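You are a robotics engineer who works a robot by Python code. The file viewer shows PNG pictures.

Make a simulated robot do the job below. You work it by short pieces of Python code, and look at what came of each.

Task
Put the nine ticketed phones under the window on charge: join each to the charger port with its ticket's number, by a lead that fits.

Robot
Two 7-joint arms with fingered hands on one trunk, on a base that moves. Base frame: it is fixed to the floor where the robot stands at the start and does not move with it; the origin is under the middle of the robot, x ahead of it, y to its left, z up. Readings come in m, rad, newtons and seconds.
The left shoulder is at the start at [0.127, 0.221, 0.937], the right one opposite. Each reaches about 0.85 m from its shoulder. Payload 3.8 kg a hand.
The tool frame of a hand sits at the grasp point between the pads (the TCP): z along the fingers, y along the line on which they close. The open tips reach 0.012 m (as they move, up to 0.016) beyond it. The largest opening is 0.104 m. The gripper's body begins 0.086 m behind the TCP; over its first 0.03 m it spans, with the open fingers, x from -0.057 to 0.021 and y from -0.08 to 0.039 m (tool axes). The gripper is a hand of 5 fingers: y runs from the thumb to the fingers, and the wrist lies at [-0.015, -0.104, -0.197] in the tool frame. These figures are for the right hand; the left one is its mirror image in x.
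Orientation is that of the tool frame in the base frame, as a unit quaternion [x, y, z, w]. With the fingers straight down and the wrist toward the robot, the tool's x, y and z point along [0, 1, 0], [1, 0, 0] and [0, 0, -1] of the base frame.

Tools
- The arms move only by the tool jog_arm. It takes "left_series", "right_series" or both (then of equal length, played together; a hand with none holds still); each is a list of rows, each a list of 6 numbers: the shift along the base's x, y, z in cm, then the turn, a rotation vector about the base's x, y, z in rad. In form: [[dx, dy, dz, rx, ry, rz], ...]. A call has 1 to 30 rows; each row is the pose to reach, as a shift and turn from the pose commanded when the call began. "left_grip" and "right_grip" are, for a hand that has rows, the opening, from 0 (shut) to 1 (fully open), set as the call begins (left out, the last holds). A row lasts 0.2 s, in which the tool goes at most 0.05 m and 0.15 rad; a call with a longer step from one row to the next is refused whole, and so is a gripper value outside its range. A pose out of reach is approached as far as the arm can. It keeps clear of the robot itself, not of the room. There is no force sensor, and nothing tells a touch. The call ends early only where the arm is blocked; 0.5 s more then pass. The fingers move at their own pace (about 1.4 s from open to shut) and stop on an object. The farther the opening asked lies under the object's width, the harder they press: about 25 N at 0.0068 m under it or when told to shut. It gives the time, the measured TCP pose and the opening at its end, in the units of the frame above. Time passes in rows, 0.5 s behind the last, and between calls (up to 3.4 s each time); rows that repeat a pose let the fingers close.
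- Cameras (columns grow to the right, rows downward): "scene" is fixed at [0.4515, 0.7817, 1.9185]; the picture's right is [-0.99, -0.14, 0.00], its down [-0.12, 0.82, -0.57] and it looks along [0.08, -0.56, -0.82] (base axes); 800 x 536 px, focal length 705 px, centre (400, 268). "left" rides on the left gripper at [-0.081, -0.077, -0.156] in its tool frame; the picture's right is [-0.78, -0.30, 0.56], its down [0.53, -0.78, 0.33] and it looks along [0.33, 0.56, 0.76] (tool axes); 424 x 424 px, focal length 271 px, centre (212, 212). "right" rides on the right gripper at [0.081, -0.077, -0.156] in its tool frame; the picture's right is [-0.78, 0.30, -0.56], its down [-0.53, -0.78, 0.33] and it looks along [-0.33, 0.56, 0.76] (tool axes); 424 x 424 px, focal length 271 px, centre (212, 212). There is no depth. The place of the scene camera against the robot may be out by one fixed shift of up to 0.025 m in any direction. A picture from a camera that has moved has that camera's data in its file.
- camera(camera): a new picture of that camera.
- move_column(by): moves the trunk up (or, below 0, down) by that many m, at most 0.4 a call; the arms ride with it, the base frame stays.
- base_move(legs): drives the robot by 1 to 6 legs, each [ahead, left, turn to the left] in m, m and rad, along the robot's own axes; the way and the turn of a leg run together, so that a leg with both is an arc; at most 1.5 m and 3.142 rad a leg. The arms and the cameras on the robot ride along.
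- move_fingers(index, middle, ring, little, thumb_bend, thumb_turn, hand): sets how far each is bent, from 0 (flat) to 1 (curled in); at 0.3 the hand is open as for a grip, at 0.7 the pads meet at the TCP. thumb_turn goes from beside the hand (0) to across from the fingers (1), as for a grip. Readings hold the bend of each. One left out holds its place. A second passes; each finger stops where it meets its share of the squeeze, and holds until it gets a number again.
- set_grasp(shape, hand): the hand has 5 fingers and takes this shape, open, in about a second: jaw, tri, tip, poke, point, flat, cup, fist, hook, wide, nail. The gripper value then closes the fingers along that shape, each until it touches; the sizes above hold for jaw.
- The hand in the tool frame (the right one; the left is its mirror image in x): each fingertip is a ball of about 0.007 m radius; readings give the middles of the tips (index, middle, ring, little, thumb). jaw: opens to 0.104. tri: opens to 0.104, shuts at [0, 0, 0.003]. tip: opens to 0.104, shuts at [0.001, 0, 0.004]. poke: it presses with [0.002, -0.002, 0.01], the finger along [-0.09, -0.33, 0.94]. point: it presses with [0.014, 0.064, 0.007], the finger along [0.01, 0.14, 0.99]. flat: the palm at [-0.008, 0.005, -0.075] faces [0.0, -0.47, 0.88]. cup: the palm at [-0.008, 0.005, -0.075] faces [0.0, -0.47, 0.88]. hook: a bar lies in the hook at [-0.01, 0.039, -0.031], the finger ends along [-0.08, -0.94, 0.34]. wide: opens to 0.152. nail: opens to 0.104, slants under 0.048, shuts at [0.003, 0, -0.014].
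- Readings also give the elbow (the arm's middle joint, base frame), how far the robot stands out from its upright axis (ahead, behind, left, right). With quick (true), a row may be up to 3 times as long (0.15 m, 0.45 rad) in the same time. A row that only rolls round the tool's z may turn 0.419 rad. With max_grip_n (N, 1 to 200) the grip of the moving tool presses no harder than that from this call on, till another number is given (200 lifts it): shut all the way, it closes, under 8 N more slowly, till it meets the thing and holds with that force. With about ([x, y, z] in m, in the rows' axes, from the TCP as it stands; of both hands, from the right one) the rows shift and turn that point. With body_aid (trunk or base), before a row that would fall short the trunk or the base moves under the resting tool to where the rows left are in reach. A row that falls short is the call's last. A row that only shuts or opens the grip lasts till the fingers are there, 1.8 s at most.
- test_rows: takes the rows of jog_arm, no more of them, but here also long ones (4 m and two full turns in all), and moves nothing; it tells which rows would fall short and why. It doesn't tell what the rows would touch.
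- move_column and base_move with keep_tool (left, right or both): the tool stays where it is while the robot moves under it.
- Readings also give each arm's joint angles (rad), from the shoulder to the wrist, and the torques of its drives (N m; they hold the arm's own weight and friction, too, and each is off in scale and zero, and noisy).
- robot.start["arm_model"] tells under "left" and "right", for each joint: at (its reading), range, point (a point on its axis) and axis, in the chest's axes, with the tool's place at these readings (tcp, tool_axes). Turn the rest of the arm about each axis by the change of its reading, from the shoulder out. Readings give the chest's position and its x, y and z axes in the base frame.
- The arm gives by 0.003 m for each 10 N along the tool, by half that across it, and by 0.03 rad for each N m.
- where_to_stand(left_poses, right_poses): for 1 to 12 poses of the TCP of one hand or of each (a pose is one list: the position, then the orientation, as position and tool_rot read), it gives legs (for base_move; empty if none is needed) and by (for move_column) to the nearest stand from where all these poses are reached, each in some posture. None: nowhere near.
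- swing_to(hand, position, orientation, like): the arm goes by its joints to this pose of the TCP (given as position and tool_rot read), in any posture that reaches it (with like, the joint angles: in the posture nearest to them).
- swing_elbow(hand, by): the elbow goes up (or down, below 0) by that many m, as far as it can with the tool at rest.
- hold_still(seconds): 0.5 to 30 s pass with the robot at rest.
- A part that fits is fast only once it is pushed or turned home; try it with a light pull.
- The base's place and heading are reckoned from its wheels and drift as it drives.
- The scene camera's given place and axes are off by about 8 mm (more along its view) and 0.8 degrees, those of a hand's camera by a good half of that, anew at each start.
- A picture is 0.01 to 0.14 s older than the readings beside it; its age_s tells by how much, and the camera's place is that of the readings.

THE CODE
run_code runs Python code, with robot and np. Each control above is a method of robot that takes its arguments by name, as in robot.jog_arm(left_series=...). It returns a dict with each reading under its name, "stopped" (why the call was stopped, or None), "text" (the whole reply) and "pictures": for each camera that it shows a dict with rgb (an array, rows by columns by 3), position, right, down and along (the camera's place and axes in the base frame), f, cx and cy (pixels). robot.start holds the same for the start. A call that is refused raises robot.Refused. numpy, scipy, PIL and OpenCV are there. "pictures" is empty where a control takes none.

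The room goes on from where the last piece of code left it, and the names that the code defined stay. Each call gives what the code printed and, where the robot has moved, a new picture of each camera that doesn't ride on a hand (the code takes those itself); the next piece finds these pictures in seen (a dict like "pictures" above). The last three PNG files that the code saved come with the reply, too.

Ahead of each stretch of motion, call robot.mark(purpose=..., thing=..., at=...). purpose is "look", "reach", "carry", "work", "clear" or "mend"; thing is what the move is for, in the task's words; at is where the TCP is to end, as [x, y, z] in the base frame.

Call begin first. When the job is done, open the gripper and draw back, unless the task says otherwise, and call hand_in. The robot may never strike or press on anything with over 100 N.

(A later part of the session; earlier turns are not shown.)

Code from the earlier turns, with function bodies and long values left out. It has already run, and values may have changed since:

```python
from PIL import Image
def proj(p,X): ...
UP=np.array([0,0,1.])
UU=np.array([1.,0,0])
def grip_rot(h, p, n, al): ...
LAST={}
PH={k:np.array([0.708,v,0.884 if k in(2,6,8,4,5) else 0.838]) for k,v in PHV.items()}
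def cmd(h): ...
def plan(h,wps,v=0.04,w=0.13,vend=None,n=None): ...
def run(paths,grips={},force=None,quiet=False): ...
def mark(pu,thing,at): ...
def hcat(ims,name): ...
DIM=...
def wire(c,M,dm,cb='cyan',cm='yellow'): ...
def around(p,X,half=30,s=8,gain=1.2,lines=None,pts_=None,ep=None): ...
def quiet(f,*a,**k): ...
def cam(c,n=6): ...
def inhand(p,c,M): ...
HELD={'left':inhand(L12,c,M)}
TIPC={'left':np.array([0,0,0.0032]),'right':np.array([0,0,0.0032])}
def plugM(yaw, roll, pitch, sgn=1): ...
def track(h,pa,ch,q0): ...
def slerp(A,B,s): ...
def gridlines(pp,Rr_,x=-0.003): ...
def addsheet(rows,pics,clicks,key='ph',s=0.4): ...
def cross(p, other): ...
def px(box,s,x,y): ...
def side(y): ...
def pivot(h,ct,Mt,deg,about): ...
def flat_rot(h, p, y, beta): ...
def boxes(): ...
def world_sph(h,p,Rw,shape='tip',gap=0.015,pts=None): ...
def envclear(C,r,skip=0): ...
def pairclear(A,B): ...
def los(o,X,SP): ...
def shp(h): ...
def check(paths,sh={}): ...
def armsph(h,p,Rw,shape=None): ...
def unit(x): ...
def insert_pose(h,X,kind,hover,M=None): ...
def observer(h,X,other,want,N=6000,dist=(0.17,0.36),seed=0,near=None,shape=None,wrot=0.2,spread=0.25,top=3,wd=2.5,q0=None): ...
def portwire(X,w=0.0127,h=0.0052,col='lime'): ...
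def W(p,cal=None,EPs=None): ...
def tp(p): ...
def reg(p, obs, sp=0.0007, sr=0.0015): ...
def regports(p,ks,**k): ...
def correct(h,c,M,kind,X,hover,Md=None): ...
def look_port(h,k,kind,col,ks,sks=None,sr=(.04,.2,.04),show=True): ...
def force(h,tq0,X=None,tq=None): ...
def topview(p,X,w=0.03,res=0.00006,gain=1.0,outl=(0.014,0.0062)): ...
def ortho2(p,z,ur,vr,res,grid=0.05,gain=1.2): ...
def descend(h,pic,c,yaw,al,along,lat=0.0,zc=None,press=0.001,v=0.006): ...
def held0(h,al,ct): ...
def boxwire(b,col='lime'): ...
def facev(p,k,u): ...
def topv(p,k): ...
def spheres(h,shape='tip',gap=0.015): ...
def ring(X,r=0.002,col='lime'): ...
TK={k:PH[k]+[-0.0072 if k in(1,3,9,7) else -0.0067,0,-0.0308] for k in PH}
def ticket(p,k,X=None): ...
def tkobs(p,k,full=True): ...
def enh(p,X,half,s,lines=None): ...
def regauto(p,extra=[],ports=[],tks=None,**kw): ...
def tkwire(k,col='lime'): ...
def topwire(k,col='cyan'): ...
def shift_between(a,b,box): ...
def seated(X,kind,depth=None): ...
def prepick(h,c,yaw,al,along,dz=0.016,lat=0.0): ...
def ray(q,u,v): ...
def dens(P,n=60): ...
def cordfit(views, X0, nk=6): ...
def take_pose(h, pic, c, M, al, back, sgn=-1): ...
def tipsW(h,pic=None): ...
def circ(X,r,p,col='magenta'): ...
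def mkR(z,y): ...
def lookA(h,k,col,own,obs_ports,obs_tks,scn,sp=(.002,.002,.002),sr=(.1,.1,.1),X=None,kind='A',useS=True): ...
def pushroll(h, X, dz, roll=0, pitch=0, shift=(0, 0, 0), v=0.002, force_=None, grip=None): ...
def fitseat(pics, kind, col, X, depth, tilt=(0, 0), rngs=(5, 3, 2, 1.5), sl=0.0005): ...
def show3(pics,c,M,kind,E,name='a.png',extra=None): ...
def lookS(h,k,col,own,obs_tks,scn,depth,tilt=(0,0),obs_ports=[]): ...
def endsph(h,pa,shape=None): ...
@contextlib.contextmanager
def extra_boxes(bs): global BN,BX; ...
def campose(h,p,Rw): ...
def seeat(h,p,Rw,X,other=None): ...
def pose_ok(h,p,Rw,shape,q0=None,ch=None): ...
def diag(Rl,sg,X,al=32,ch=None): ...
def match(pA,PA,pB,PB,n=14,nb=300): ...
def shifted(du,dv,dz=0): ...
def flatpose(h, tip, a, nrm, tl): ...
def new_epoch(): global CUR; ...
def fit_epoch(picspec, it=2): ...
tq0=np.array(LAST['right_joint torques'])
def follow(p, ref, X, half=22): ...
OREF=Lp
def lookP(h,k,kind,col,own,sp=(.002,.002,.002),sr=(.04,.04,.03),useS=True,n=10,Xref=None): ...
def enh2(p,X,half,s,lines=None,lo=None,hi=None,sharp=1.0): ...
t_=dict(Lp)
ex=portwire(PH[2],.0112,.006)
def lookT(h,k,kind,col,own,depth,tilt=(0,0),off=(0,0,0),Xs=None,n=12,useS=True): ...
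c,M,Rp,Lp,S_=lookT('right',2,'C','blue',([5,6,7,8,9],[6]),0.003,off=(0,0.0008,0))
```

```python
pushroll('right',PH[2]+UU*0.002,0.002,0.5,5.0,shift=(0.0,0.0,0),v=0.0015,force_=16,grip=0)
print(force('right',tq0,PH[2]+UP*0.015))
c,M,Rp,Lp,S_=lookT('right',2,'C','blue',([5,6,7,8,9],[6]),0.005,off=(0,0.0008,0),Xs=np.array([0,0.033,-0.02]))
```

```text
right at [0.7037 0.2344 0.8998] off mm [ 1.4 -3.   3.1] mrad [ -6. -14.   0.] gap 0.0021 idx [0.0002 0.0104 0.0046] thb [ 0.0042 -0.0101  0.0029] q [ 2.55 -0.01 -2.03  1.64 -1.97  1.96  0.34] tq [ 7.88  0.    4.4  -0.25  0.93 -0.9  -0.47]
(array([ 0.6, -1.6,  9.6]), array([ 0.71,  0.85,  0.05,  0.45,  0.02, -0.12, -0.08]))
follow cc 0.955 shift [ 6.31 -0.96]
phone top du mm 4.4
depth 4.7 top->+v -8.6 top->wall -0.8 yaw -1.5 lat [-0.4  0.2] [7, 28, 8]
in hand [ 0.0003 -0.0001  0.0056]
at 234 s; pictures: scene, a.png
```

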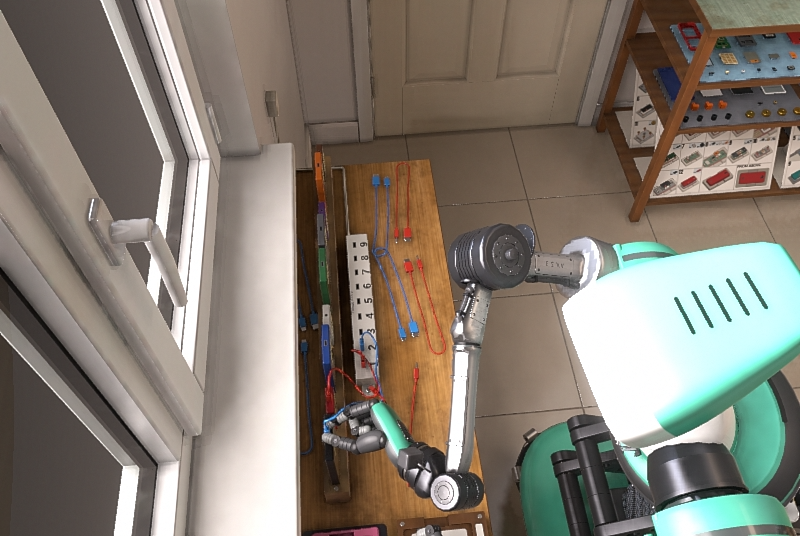

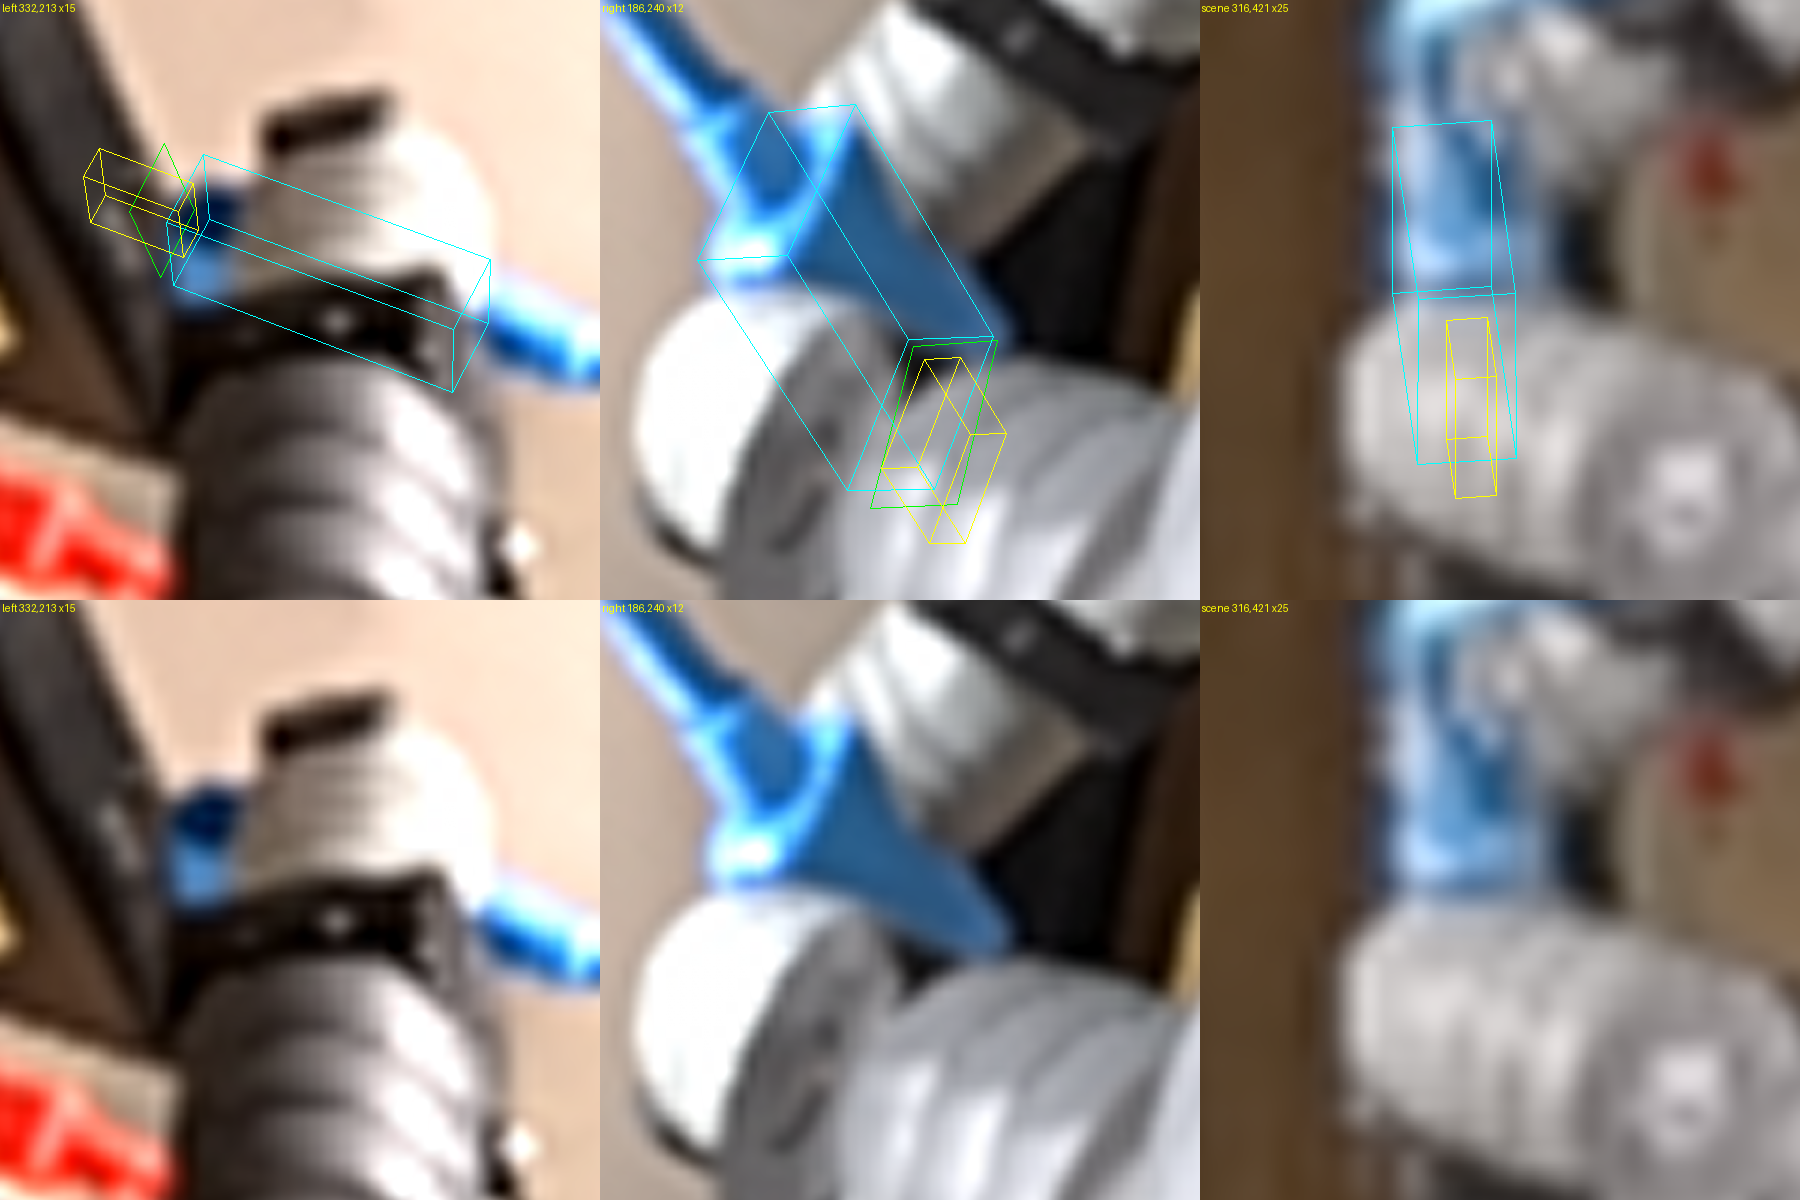

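```python
pushroll('right',PH[2]+UU*0.002,0.004,3.5,0.0,shift=(-0.0012,0.0008,0),v=0.0015,force_=18,grip=0)
print(force('right',tq0,PH[2]+UP*0.015))
def lookT(h,k,kind,col,own,depth,tilt=(0,0),off=(0,0,0),n=12,useS=True,dph=None):
    o='left' if h=='right' else 'right';O=cam(o,n);P=cam(h,n);S_=cam('scene')
    for kk in('position','right','down','along','pose','ep','adj'):
        if kk in OREF: O[kk]=OREF[kk]
    if dph is None:
        t_=dict(O);quiet(follow,t_,OREF,TK[k]-UP*0.008,11)
        q=W(OREF);J=(proj(q,TK[k]+UU*0.001)-proj(q,TK[k]));sh=np.array([t_['cx']-OREF['cx'],t_['cy']-OREF['cy']]);dph=sh@J/(J@J)*0.001*(PH[k][2]-0.728)/(TK[k][2]-0.008-0.728);print('phone top du mm %.1f'%(dph*1e3),np.round(sh,2))
    if own: quiet(regauto,P,ports=own[0],tks=own[1])
    c,M,E=fitseat([O,P]+([S_] if useS else []),kind,col,PH[k]+UU*dph+np.array(off),depth,tilt,sl=0.0006);print('in hand',inhand(P,c,M)[0])
    ex=portwire(PH[k]+UU*dph,.0112,.006) if kind=='C' else ring(PH[k]+UU*dph);Xc=PH[k]+UP*0.012
    top=[enh2(O,Xc,20,15,ex+wire(c,M,DIM[kind]),sharp=0.5),enh2(P,Xc,25,12,ex+wire(c,M,DIM[kind]),sharp=0.5),around(S_,Xc,12,25,1.5,wire(c,M,DIM[kind]))];bot=[enh2(O,Xc,20,15,sharp=0.5),enh2(P,Xc,25,12,sharp=0.5),around(S_,Xc,12,25,1.5)]
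    im=Image.new('RGB',(sum(i.width for i in top),2*top[0].height));x0=0
    for a,b in zip(top,bot): im.paste(a,(x0,0));im.paste(b,(x0,top[0].height));x0+=a.width
    im.save('a.png');return c,M,P,O,S_
c,M,Rp,Lp,S_=lookT('right',2,'C','blue',([5,6,7,8,9],[6]),0.005,off=(0,0.0008,0))
```

```text
right at [0.702  0.2357 0.8964] off mm [ 0.9 -3.3  3.8] mrad [ -4. -10.  -4.] gap 0.0027 idx [0.0016 0.0108 0.0057] thb [ 0.0072 -0.0077  0.0021] q [ 2.52 -0.04 -2.04  1.62 -2.01  2.01  0.31] tq [ 7.76 -0.31  5.    0.27  1.   -1.38 -0.48]
(array([ 0.8, -3.4, 10.2]), array([ 0.95,  1.34,  0.19,  0.67,  0.09, -0.21, -0.02]))
phone top du mm 2.3 [-0.36 -1.79]
depth 5.0 top->+v -9.9 top->wall -1.3 yaw 0.6 lat [0.2 0.2] [6, 34, 9]
in hand [0.0029 0.0014 0.0042]
at 236 s; pictures: scene, a.png
```

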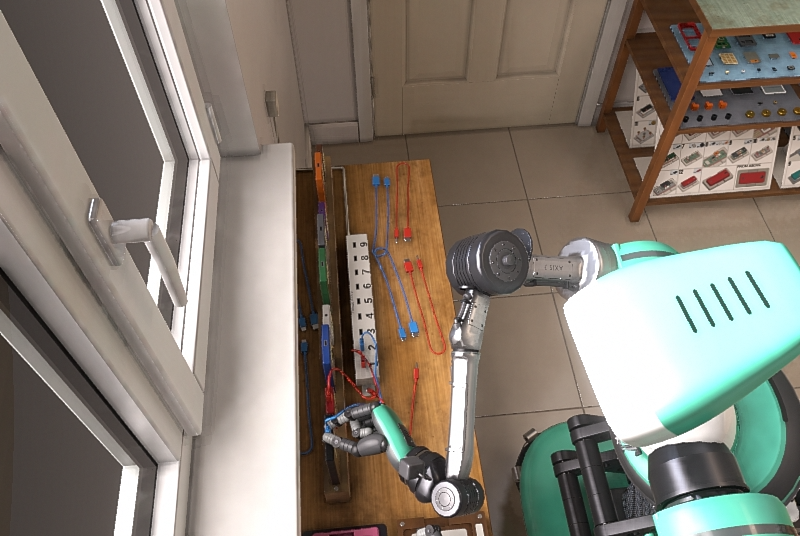

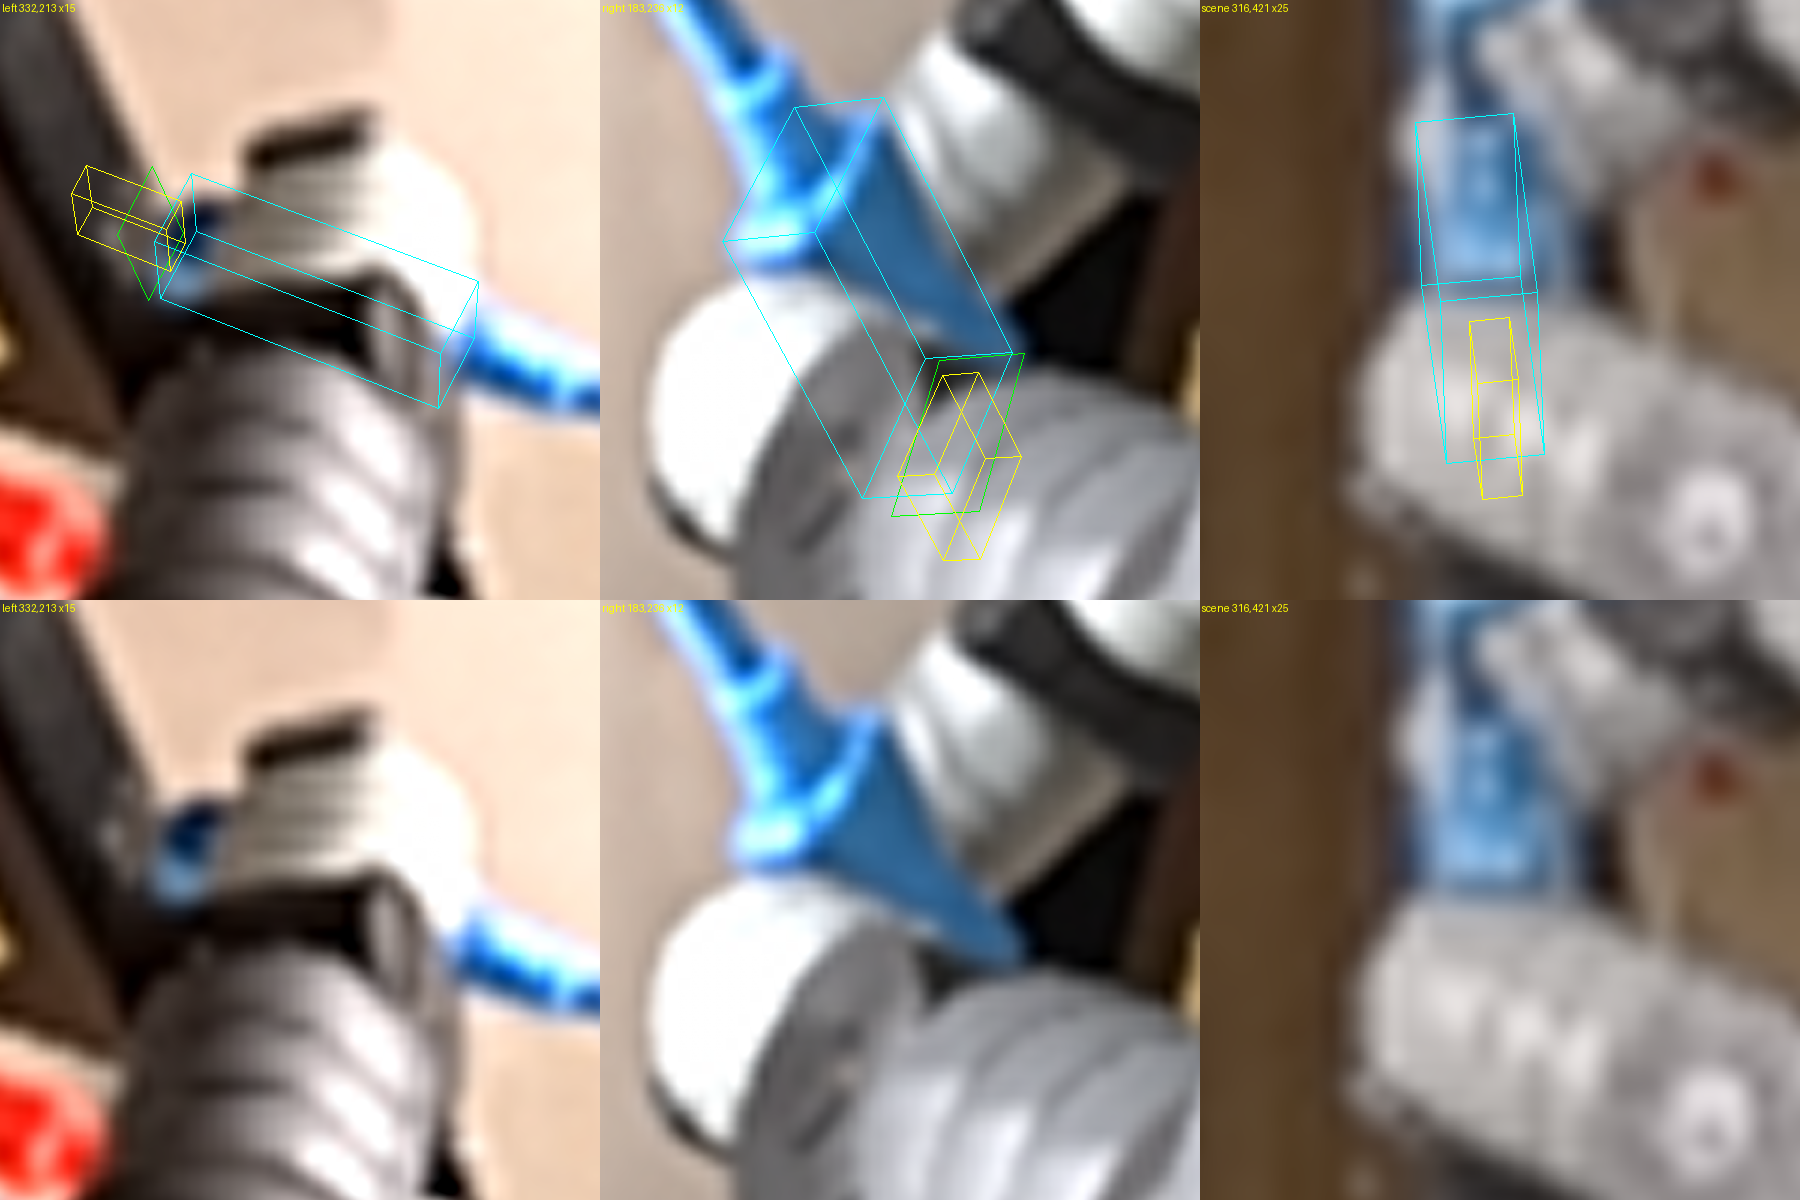

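```python
t,Rt=cmd('right');mark('mend','blue lead, phone plug: take it by the shoulders to press it home',PH[2]+UP*0.03)
run({'right':[(t+[0,-0.001,0.004],Rt),(t+[0.0005,-0.002,0.007],Rt)]},{'right':0},force=7,quiet=True)
G=grip_rot('right',-UP,-UU,26);pin=PH[2]+[0.0015,0.0,0.0295];t2=pin-G.apply(TIPC['right'])
t1,_=cmd('right');pa=[(t1,Rt)]*2+plan('right',[(t2,G)],v=0.005,w=0.05);check({'right':pa},{'right':('tip',0.018)})
run({'right':pa},{'right':0.17})
c,M,Rp,Lp,S_=lookT('right',2,'C','blue',([5,6,7,8,9],[6]),0.0045,off=(0,0.0008,0))
print('pinch in plug frame',M.T@(tp(Rp)[0]+tp(Rp)[1].apply(TIPC['right'])-c))
```

```text
right n 7 err 0.0000 margin 0.04 |j6| 1.83 body ((0.0195, 6, 'ph2'), 0) fingers ((0.0046, 3, 'ph2'), 0) q [ 2.64  0.06 -2.04  1.74 -1.95  1.83  0.32]
between (0.01, 0)
right at [0.7061 0.2361 0.9132] off mm [ 2.   0.2 -2.1] mrad [-1. -2.  3.] gap 0.0151 idx [0.0004 0.0163 0.0048] thb [-0.001  -0.0163  0.003 ] q [ 2.62  0.08 -2.01  1.74 -1.98  1.86  0.3 ] tq [12.68  1.54  5.64 -3.08 -0.78  0.58 -0.02]
phone top du mm 1.9 [ 0.24 -1.15]
depth 3.7 top->+v -13.1 top->wall 4.2 yaw 3.1 lat [-0.7 -0.4] [27, 61, 18]
in hand [-0.0128  0.0029  0.0069]
pinch in plug frame [-0.0123 -0.0058 -0.0014]
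at 239 s; pictures: scene, a.png
```

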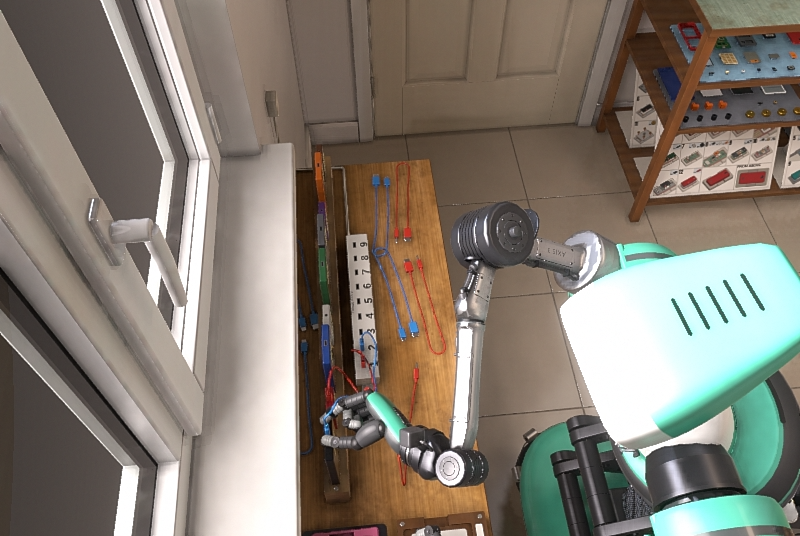

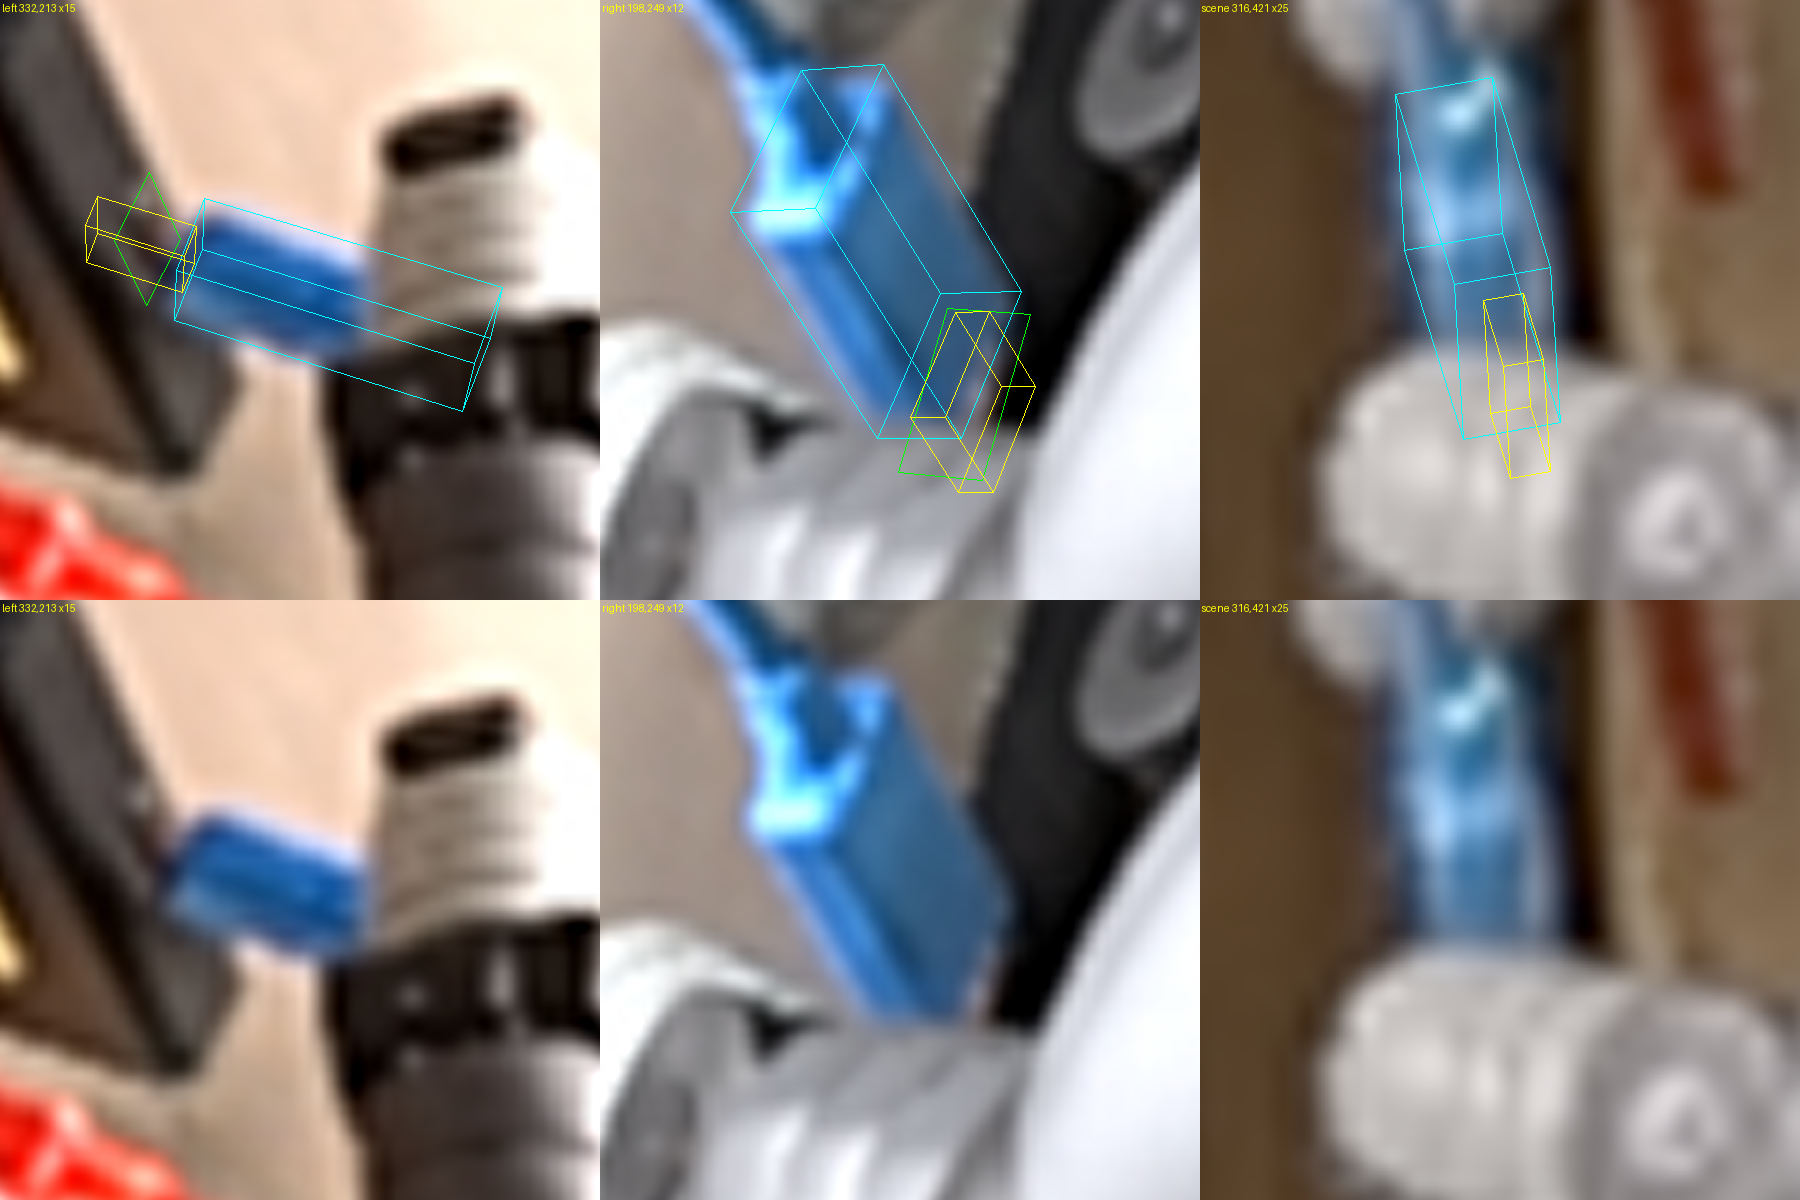

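```python
t,G=cmd('right');t2=t+[-0.0018,0.0006,0.0042]
run({'right':[(t2,G)]},quiet=True)
run({'right':[(t2,G)]},{'right':0},force=5)
c,M,Rp,Lp,S_=lookT('right',2,'C','blue',([5,6,7,8,9],[6]),0.004,off=(0,0.0005,0))
print('pinch in plug frame',M.T@(tp(Rp)[0]+tp(Rp)[1].apply(TIPC['right'])-c));tq0=np.array(LAST['right_joint torques'])
```

```text
right at [0.7041 0.2351 0.9184] off mm [ 1.8 -1.4 -1.1] mrad [-1. -4.  3.] gap 0.0 idx [0.0009 0.0078 0.0048] thb [ 0.0005 -0.0074  0.0039] q [ 2.63  0.08 -2.    1.74 -1.98  1.86  0.3 ] tq [11.85  1.11  5.33 -2.96 -0.63  0.54 -0.05]
phone top du mm 0.3 [-0.01 -0.24]
depth 4.1 top->+v 1.1 top->wall 0.3 yaw 7.1 lat [-0.4 -0.1] [46, 10, 0]
in hand [-0.0179 -0.      0.008 ]
pinch in plug frame [-0.0182  0.0008 -0.0034]
at 241 s; pictures: scene, a.png
```

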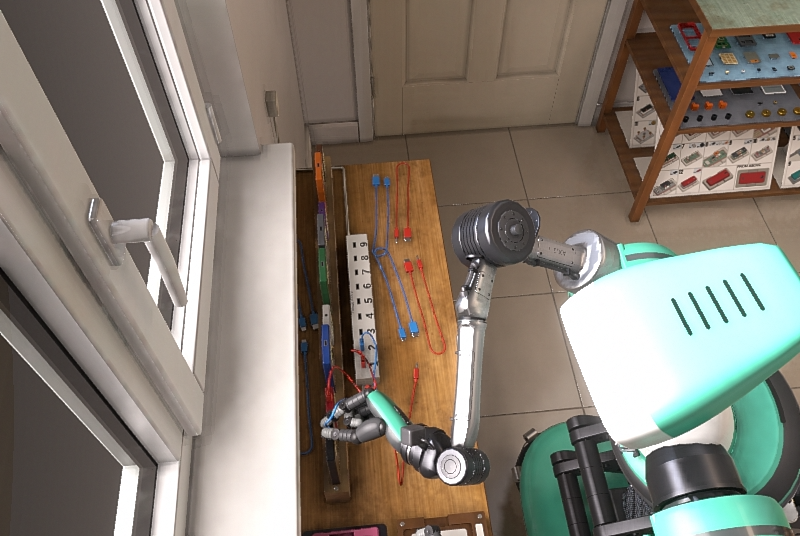

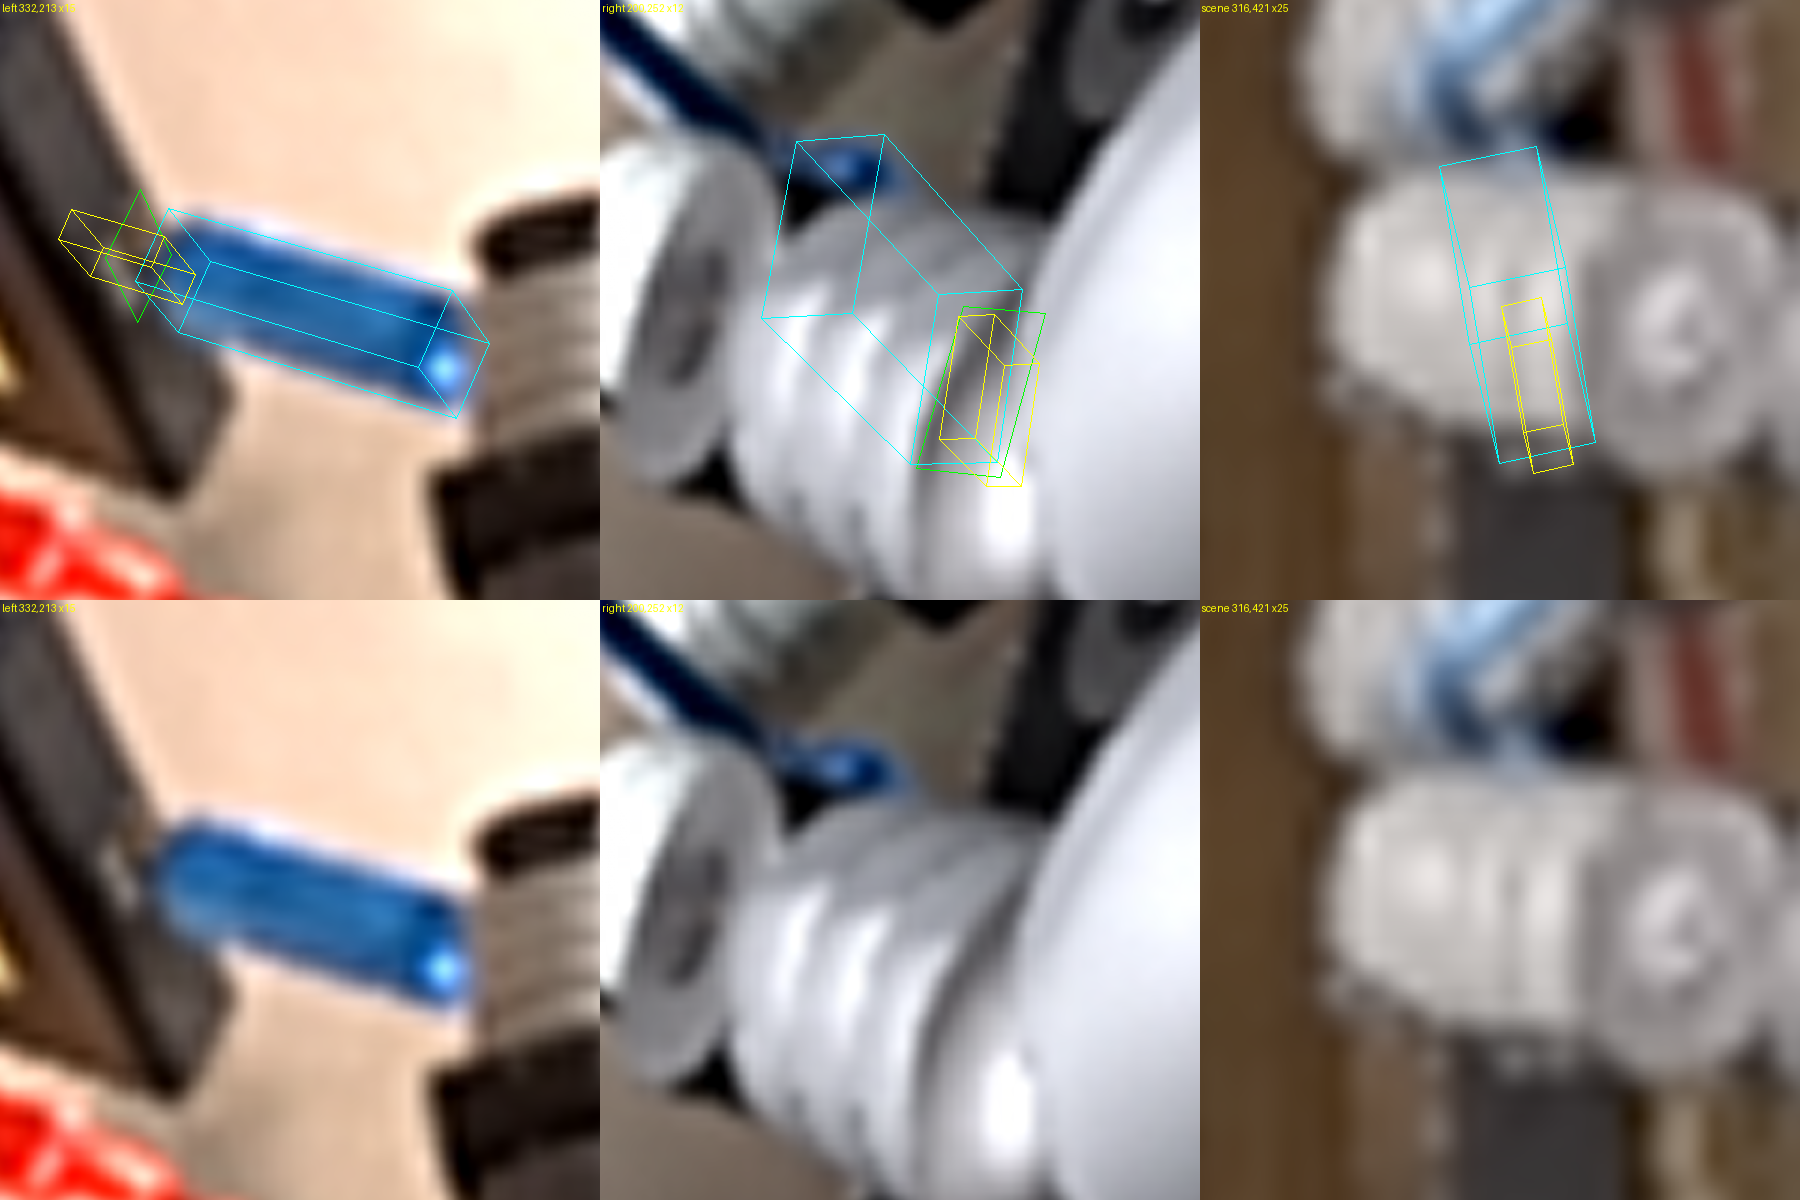

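```python
t,G=cmd('right');t2=t+[-0.0052,0.0003,-0.001]
run({'right':[(t,G),(t2,G)]},{'right':0.08},quiet=True)
run({'right':[(t2,G)]},{'right':0.015},force=10)
c,M,Rp,Lp,S_=lookT('right',2,'C','blue',([5,6,7,8,9],[6]),0.004,off=(0,0.0005,0))
print('pinch in plug frame',M.T@(tp(Rp)[0]+tp(Rp)[1].apply(TIPC['right'])-c));tq0=np.array(LAST['right_joint torques'])
```

```text
right at [0.7013 0.2369 0.9169] off mm [ 4.2  0.  -1.6] mrad [-1. -4.  3.] gap 0.0012 idx [0.0016 0.0125 0.0037] thb [ 0.0003 -0.0043  0.0037] q [ 2.63  0.08 -2.    1.76 -1.97  1.87  0.31] tq [11.98  1.4   5.21 -2.81 -0.57  0.65 -0.07]
phone top du mm -1.6 [-0.53  0.8 ]
depth 2.7 top->+v 3.5 top->wall -5.1 yaw 6.6 lat [-0.6 -0.2] [39, 4, 0]
in hand [-0.015   0.0008  0.0081]
pinch in plug frame [-0.0154  0.0003 -0.0035]
at 244 s; pictures: scene, a.png
```

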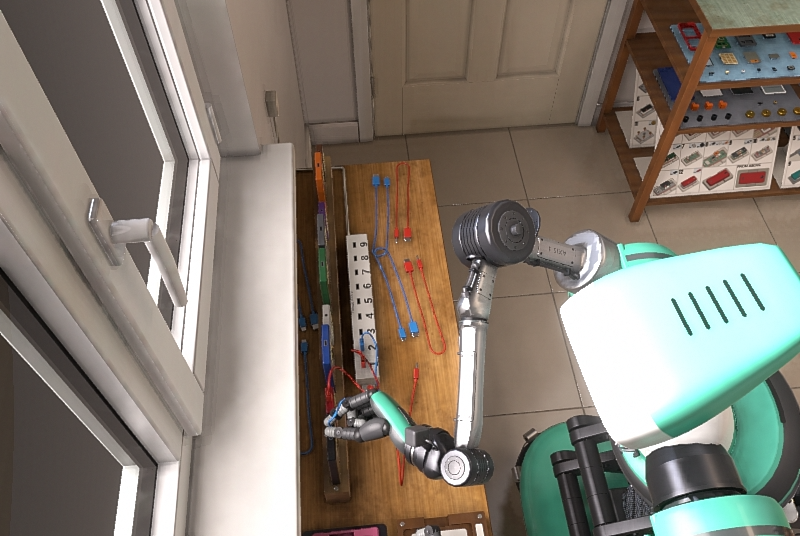

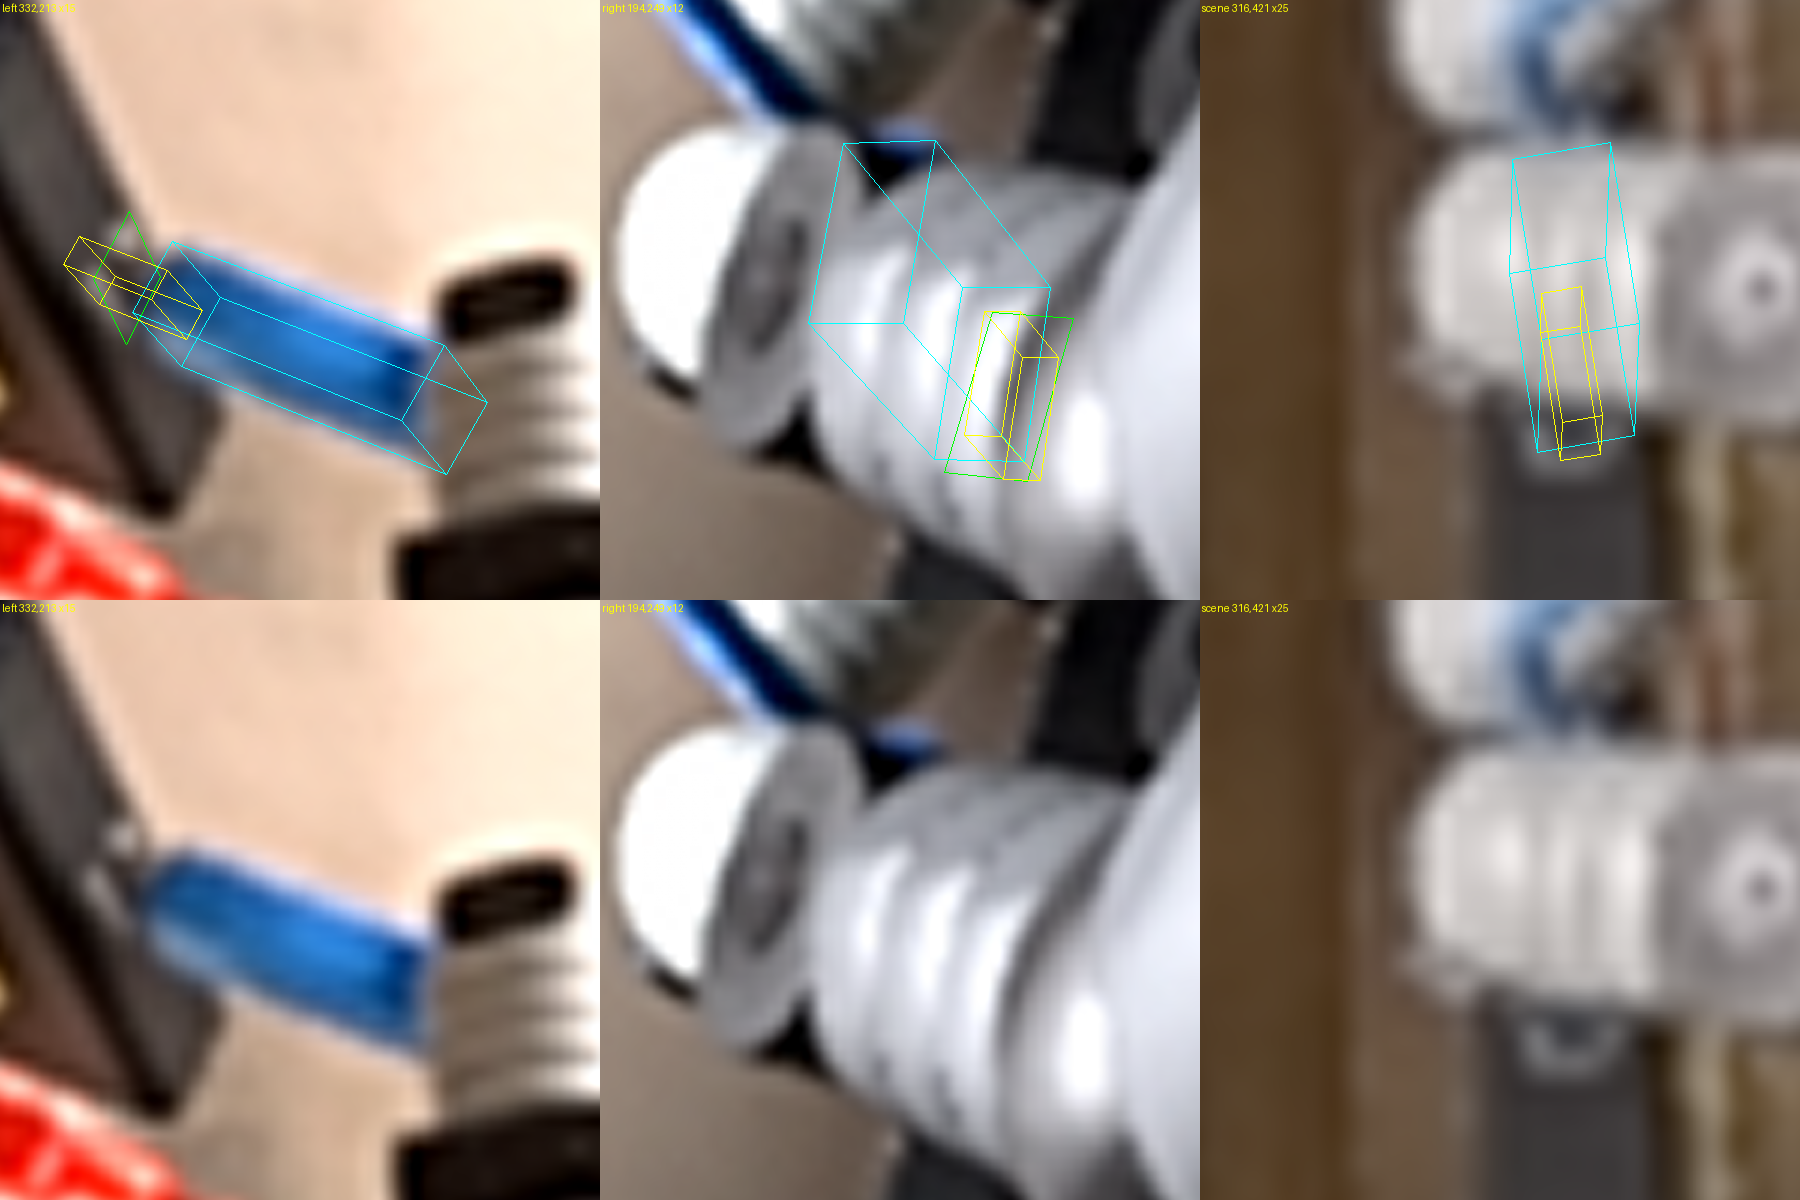

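```python
t,G=cmd('right');t2=t+[0.0035,0.003,-0.001]
mark('work','blue lead, phone plug into phone 2',t2-UP*0.01)
run({'right':[(t2,G),(t2-UP*0.002,G),(t2-UP*0.004,G),(t2-UP*0.006,G),(t2-UP*0.0075,G)]})
print(force('right',tq0,PH[2]+UP*0.025))
c,M,Rp,Lp,S_=lookT('right',2,'C','blue',([5,6,7,8,9],[6]),0.004,off=(0,0.0005,0))
```

```text
right at [0.7019 0.2382 0.9141] off mm [ 1.4 -1.6  4.1] mrad [  2. -13.  -1.] gap 0.0016 idx [0.0009 0.0097 0.004 ] thb [ 0.0023 -0.004   0.0022] q [ 2.62  0.07 -2.01  1.74 -1.98  1.87  0.32] tq [ 7.64  0.36  3.8  -0.33  1.05 -0.59 -0.47]
(array([ 0.4, -1.2,  9.1]), array([ 0.31,  0.55, -0.04,  0.36, -0.05, -0.07, -0.04]))
phone top du mm 1.7 [ 0.01 -1.14]
depth 8.0 top->+v -6.4 top->wall -2.6 yaw 5.2 lat [-0.8 -0.4] [37, 3, 0]
in hand [-0.0165  0.0043  0.0107]
at 245 s; pictures: scene, a.png
```

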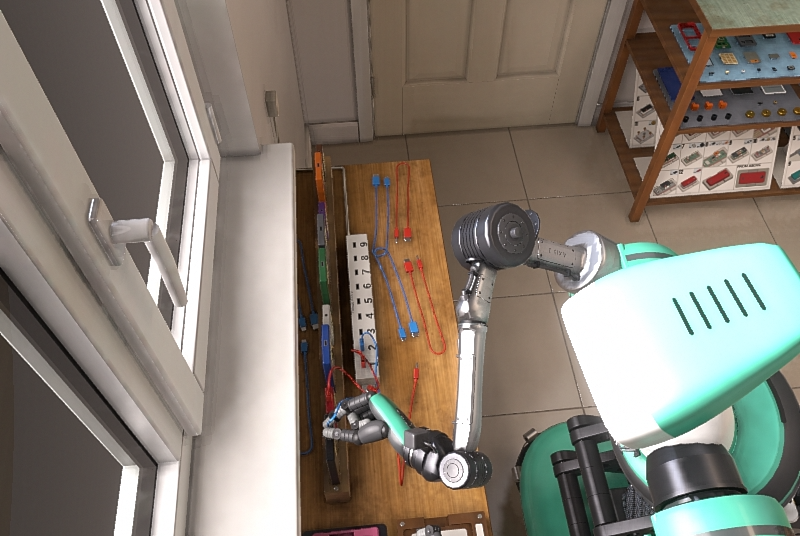

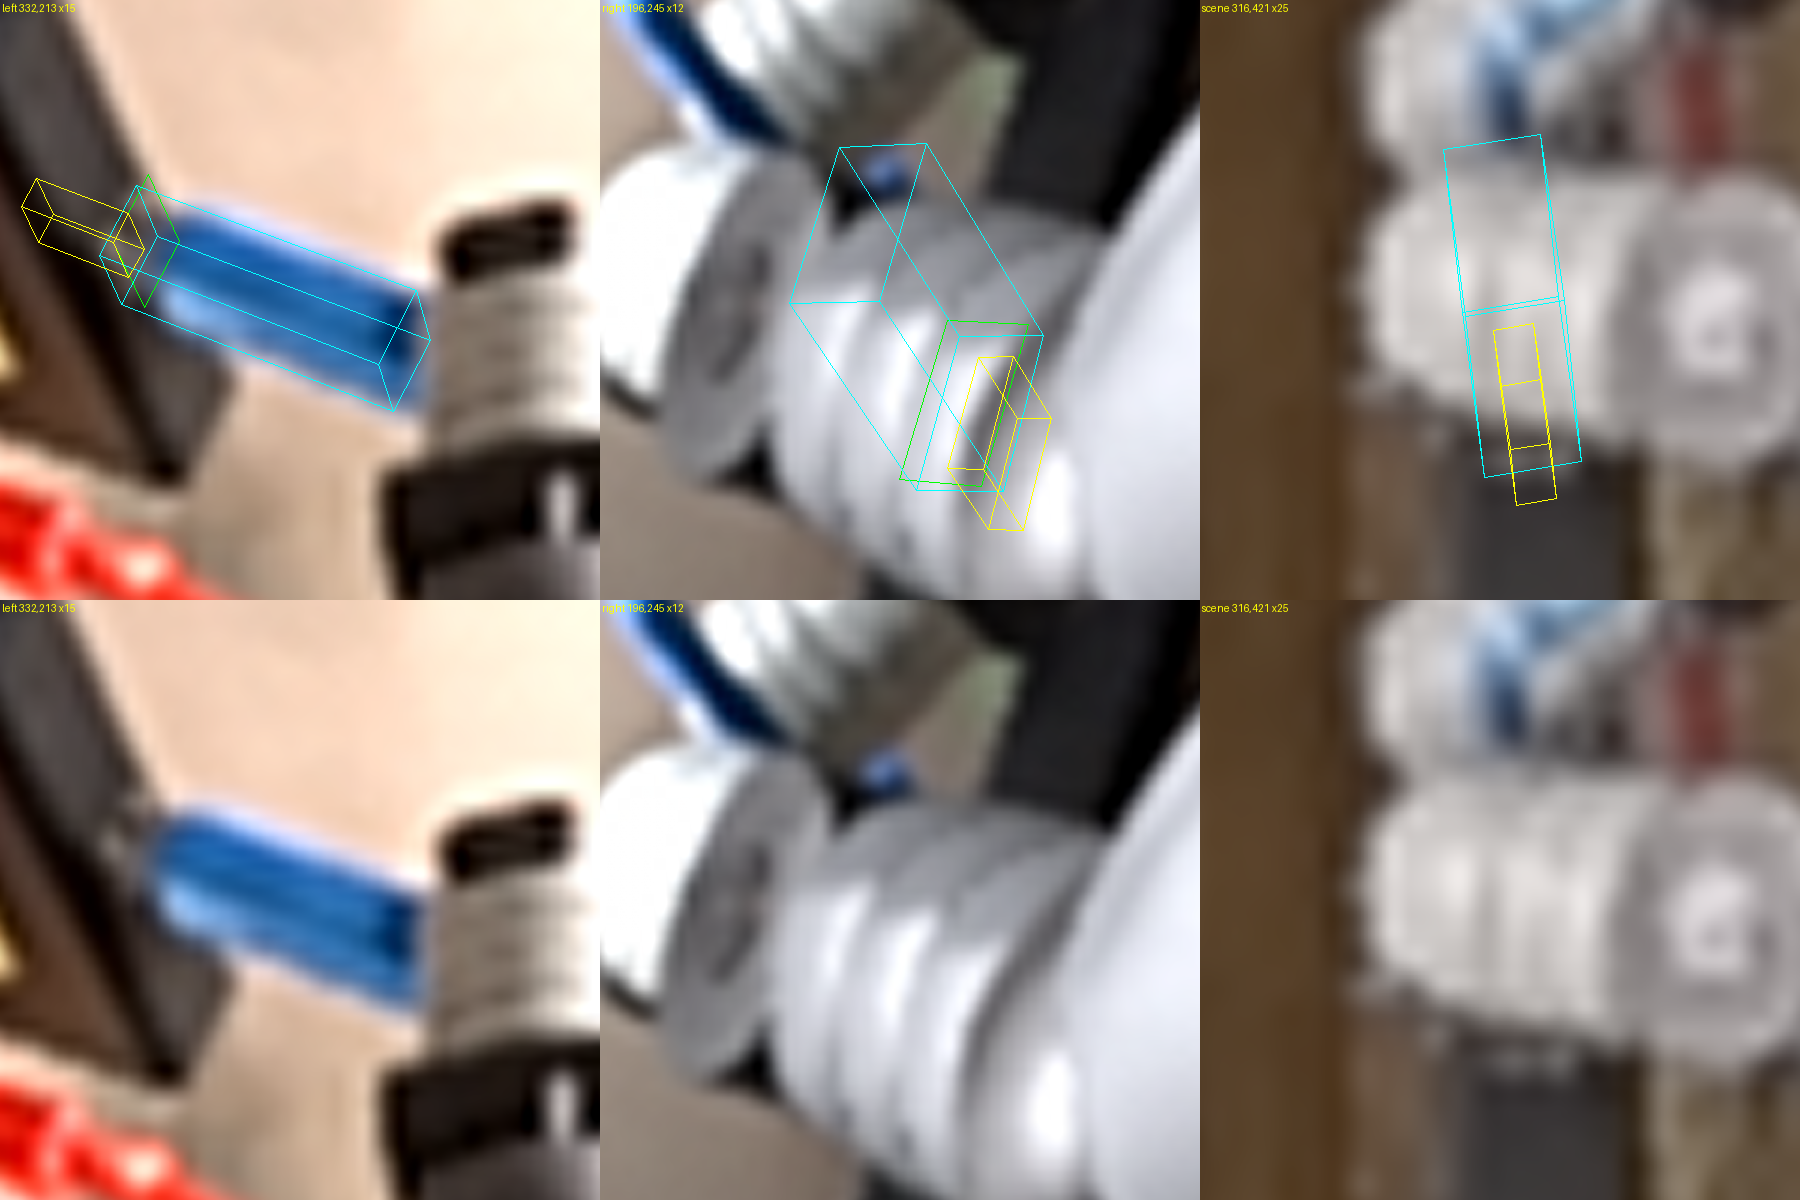

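```python
t,G=cmd('right');t2=t+[0.001,0.0008,0]
run({'right':[(t2-UP*0.0017,G),(t2-UP*0.0034,G),(t2-UP*0.005,G)]})
print(force('right',tq0,PH[2]+UP*0.025))
c,M,Rp,Lp,S_=lookT('right',2,'C','blue',([5,6,7,8,9],[6]),0.004,off=(0,0.0005,0))
```

```text
right at [0.7028 0.2392 0.9104] off mm [ 1.2 -1.4  5.4] mrad [ -0. -19.   2.] gap 0.001 idx [0.0017 0.0095 0.0039] thb [ 0.0025 -0.0039  0.0037] q [ 2.61  0.06 -2.01  1.74 -1.99  1.87  0.33] tq [ 5.43 -0.51  2.61  0.05  1.59 -0.87 -0.52]
(array([-0.5, -0.6, 12.8]), array([-0.04, -0.28, -0.25,  0.25, -0.13,  0.04,  0.02]))
phone top du mm 1.0 [-0.66 -1.02]
depth 9.3 top->+v -5.1 top->wall -0.0 yaw 5.0 lat [-0.6 -0.3] [37, 0, 0]
in hand [-0.0143  0.0046  0.0093]
at 246 s; pictures: scene, a.png
```

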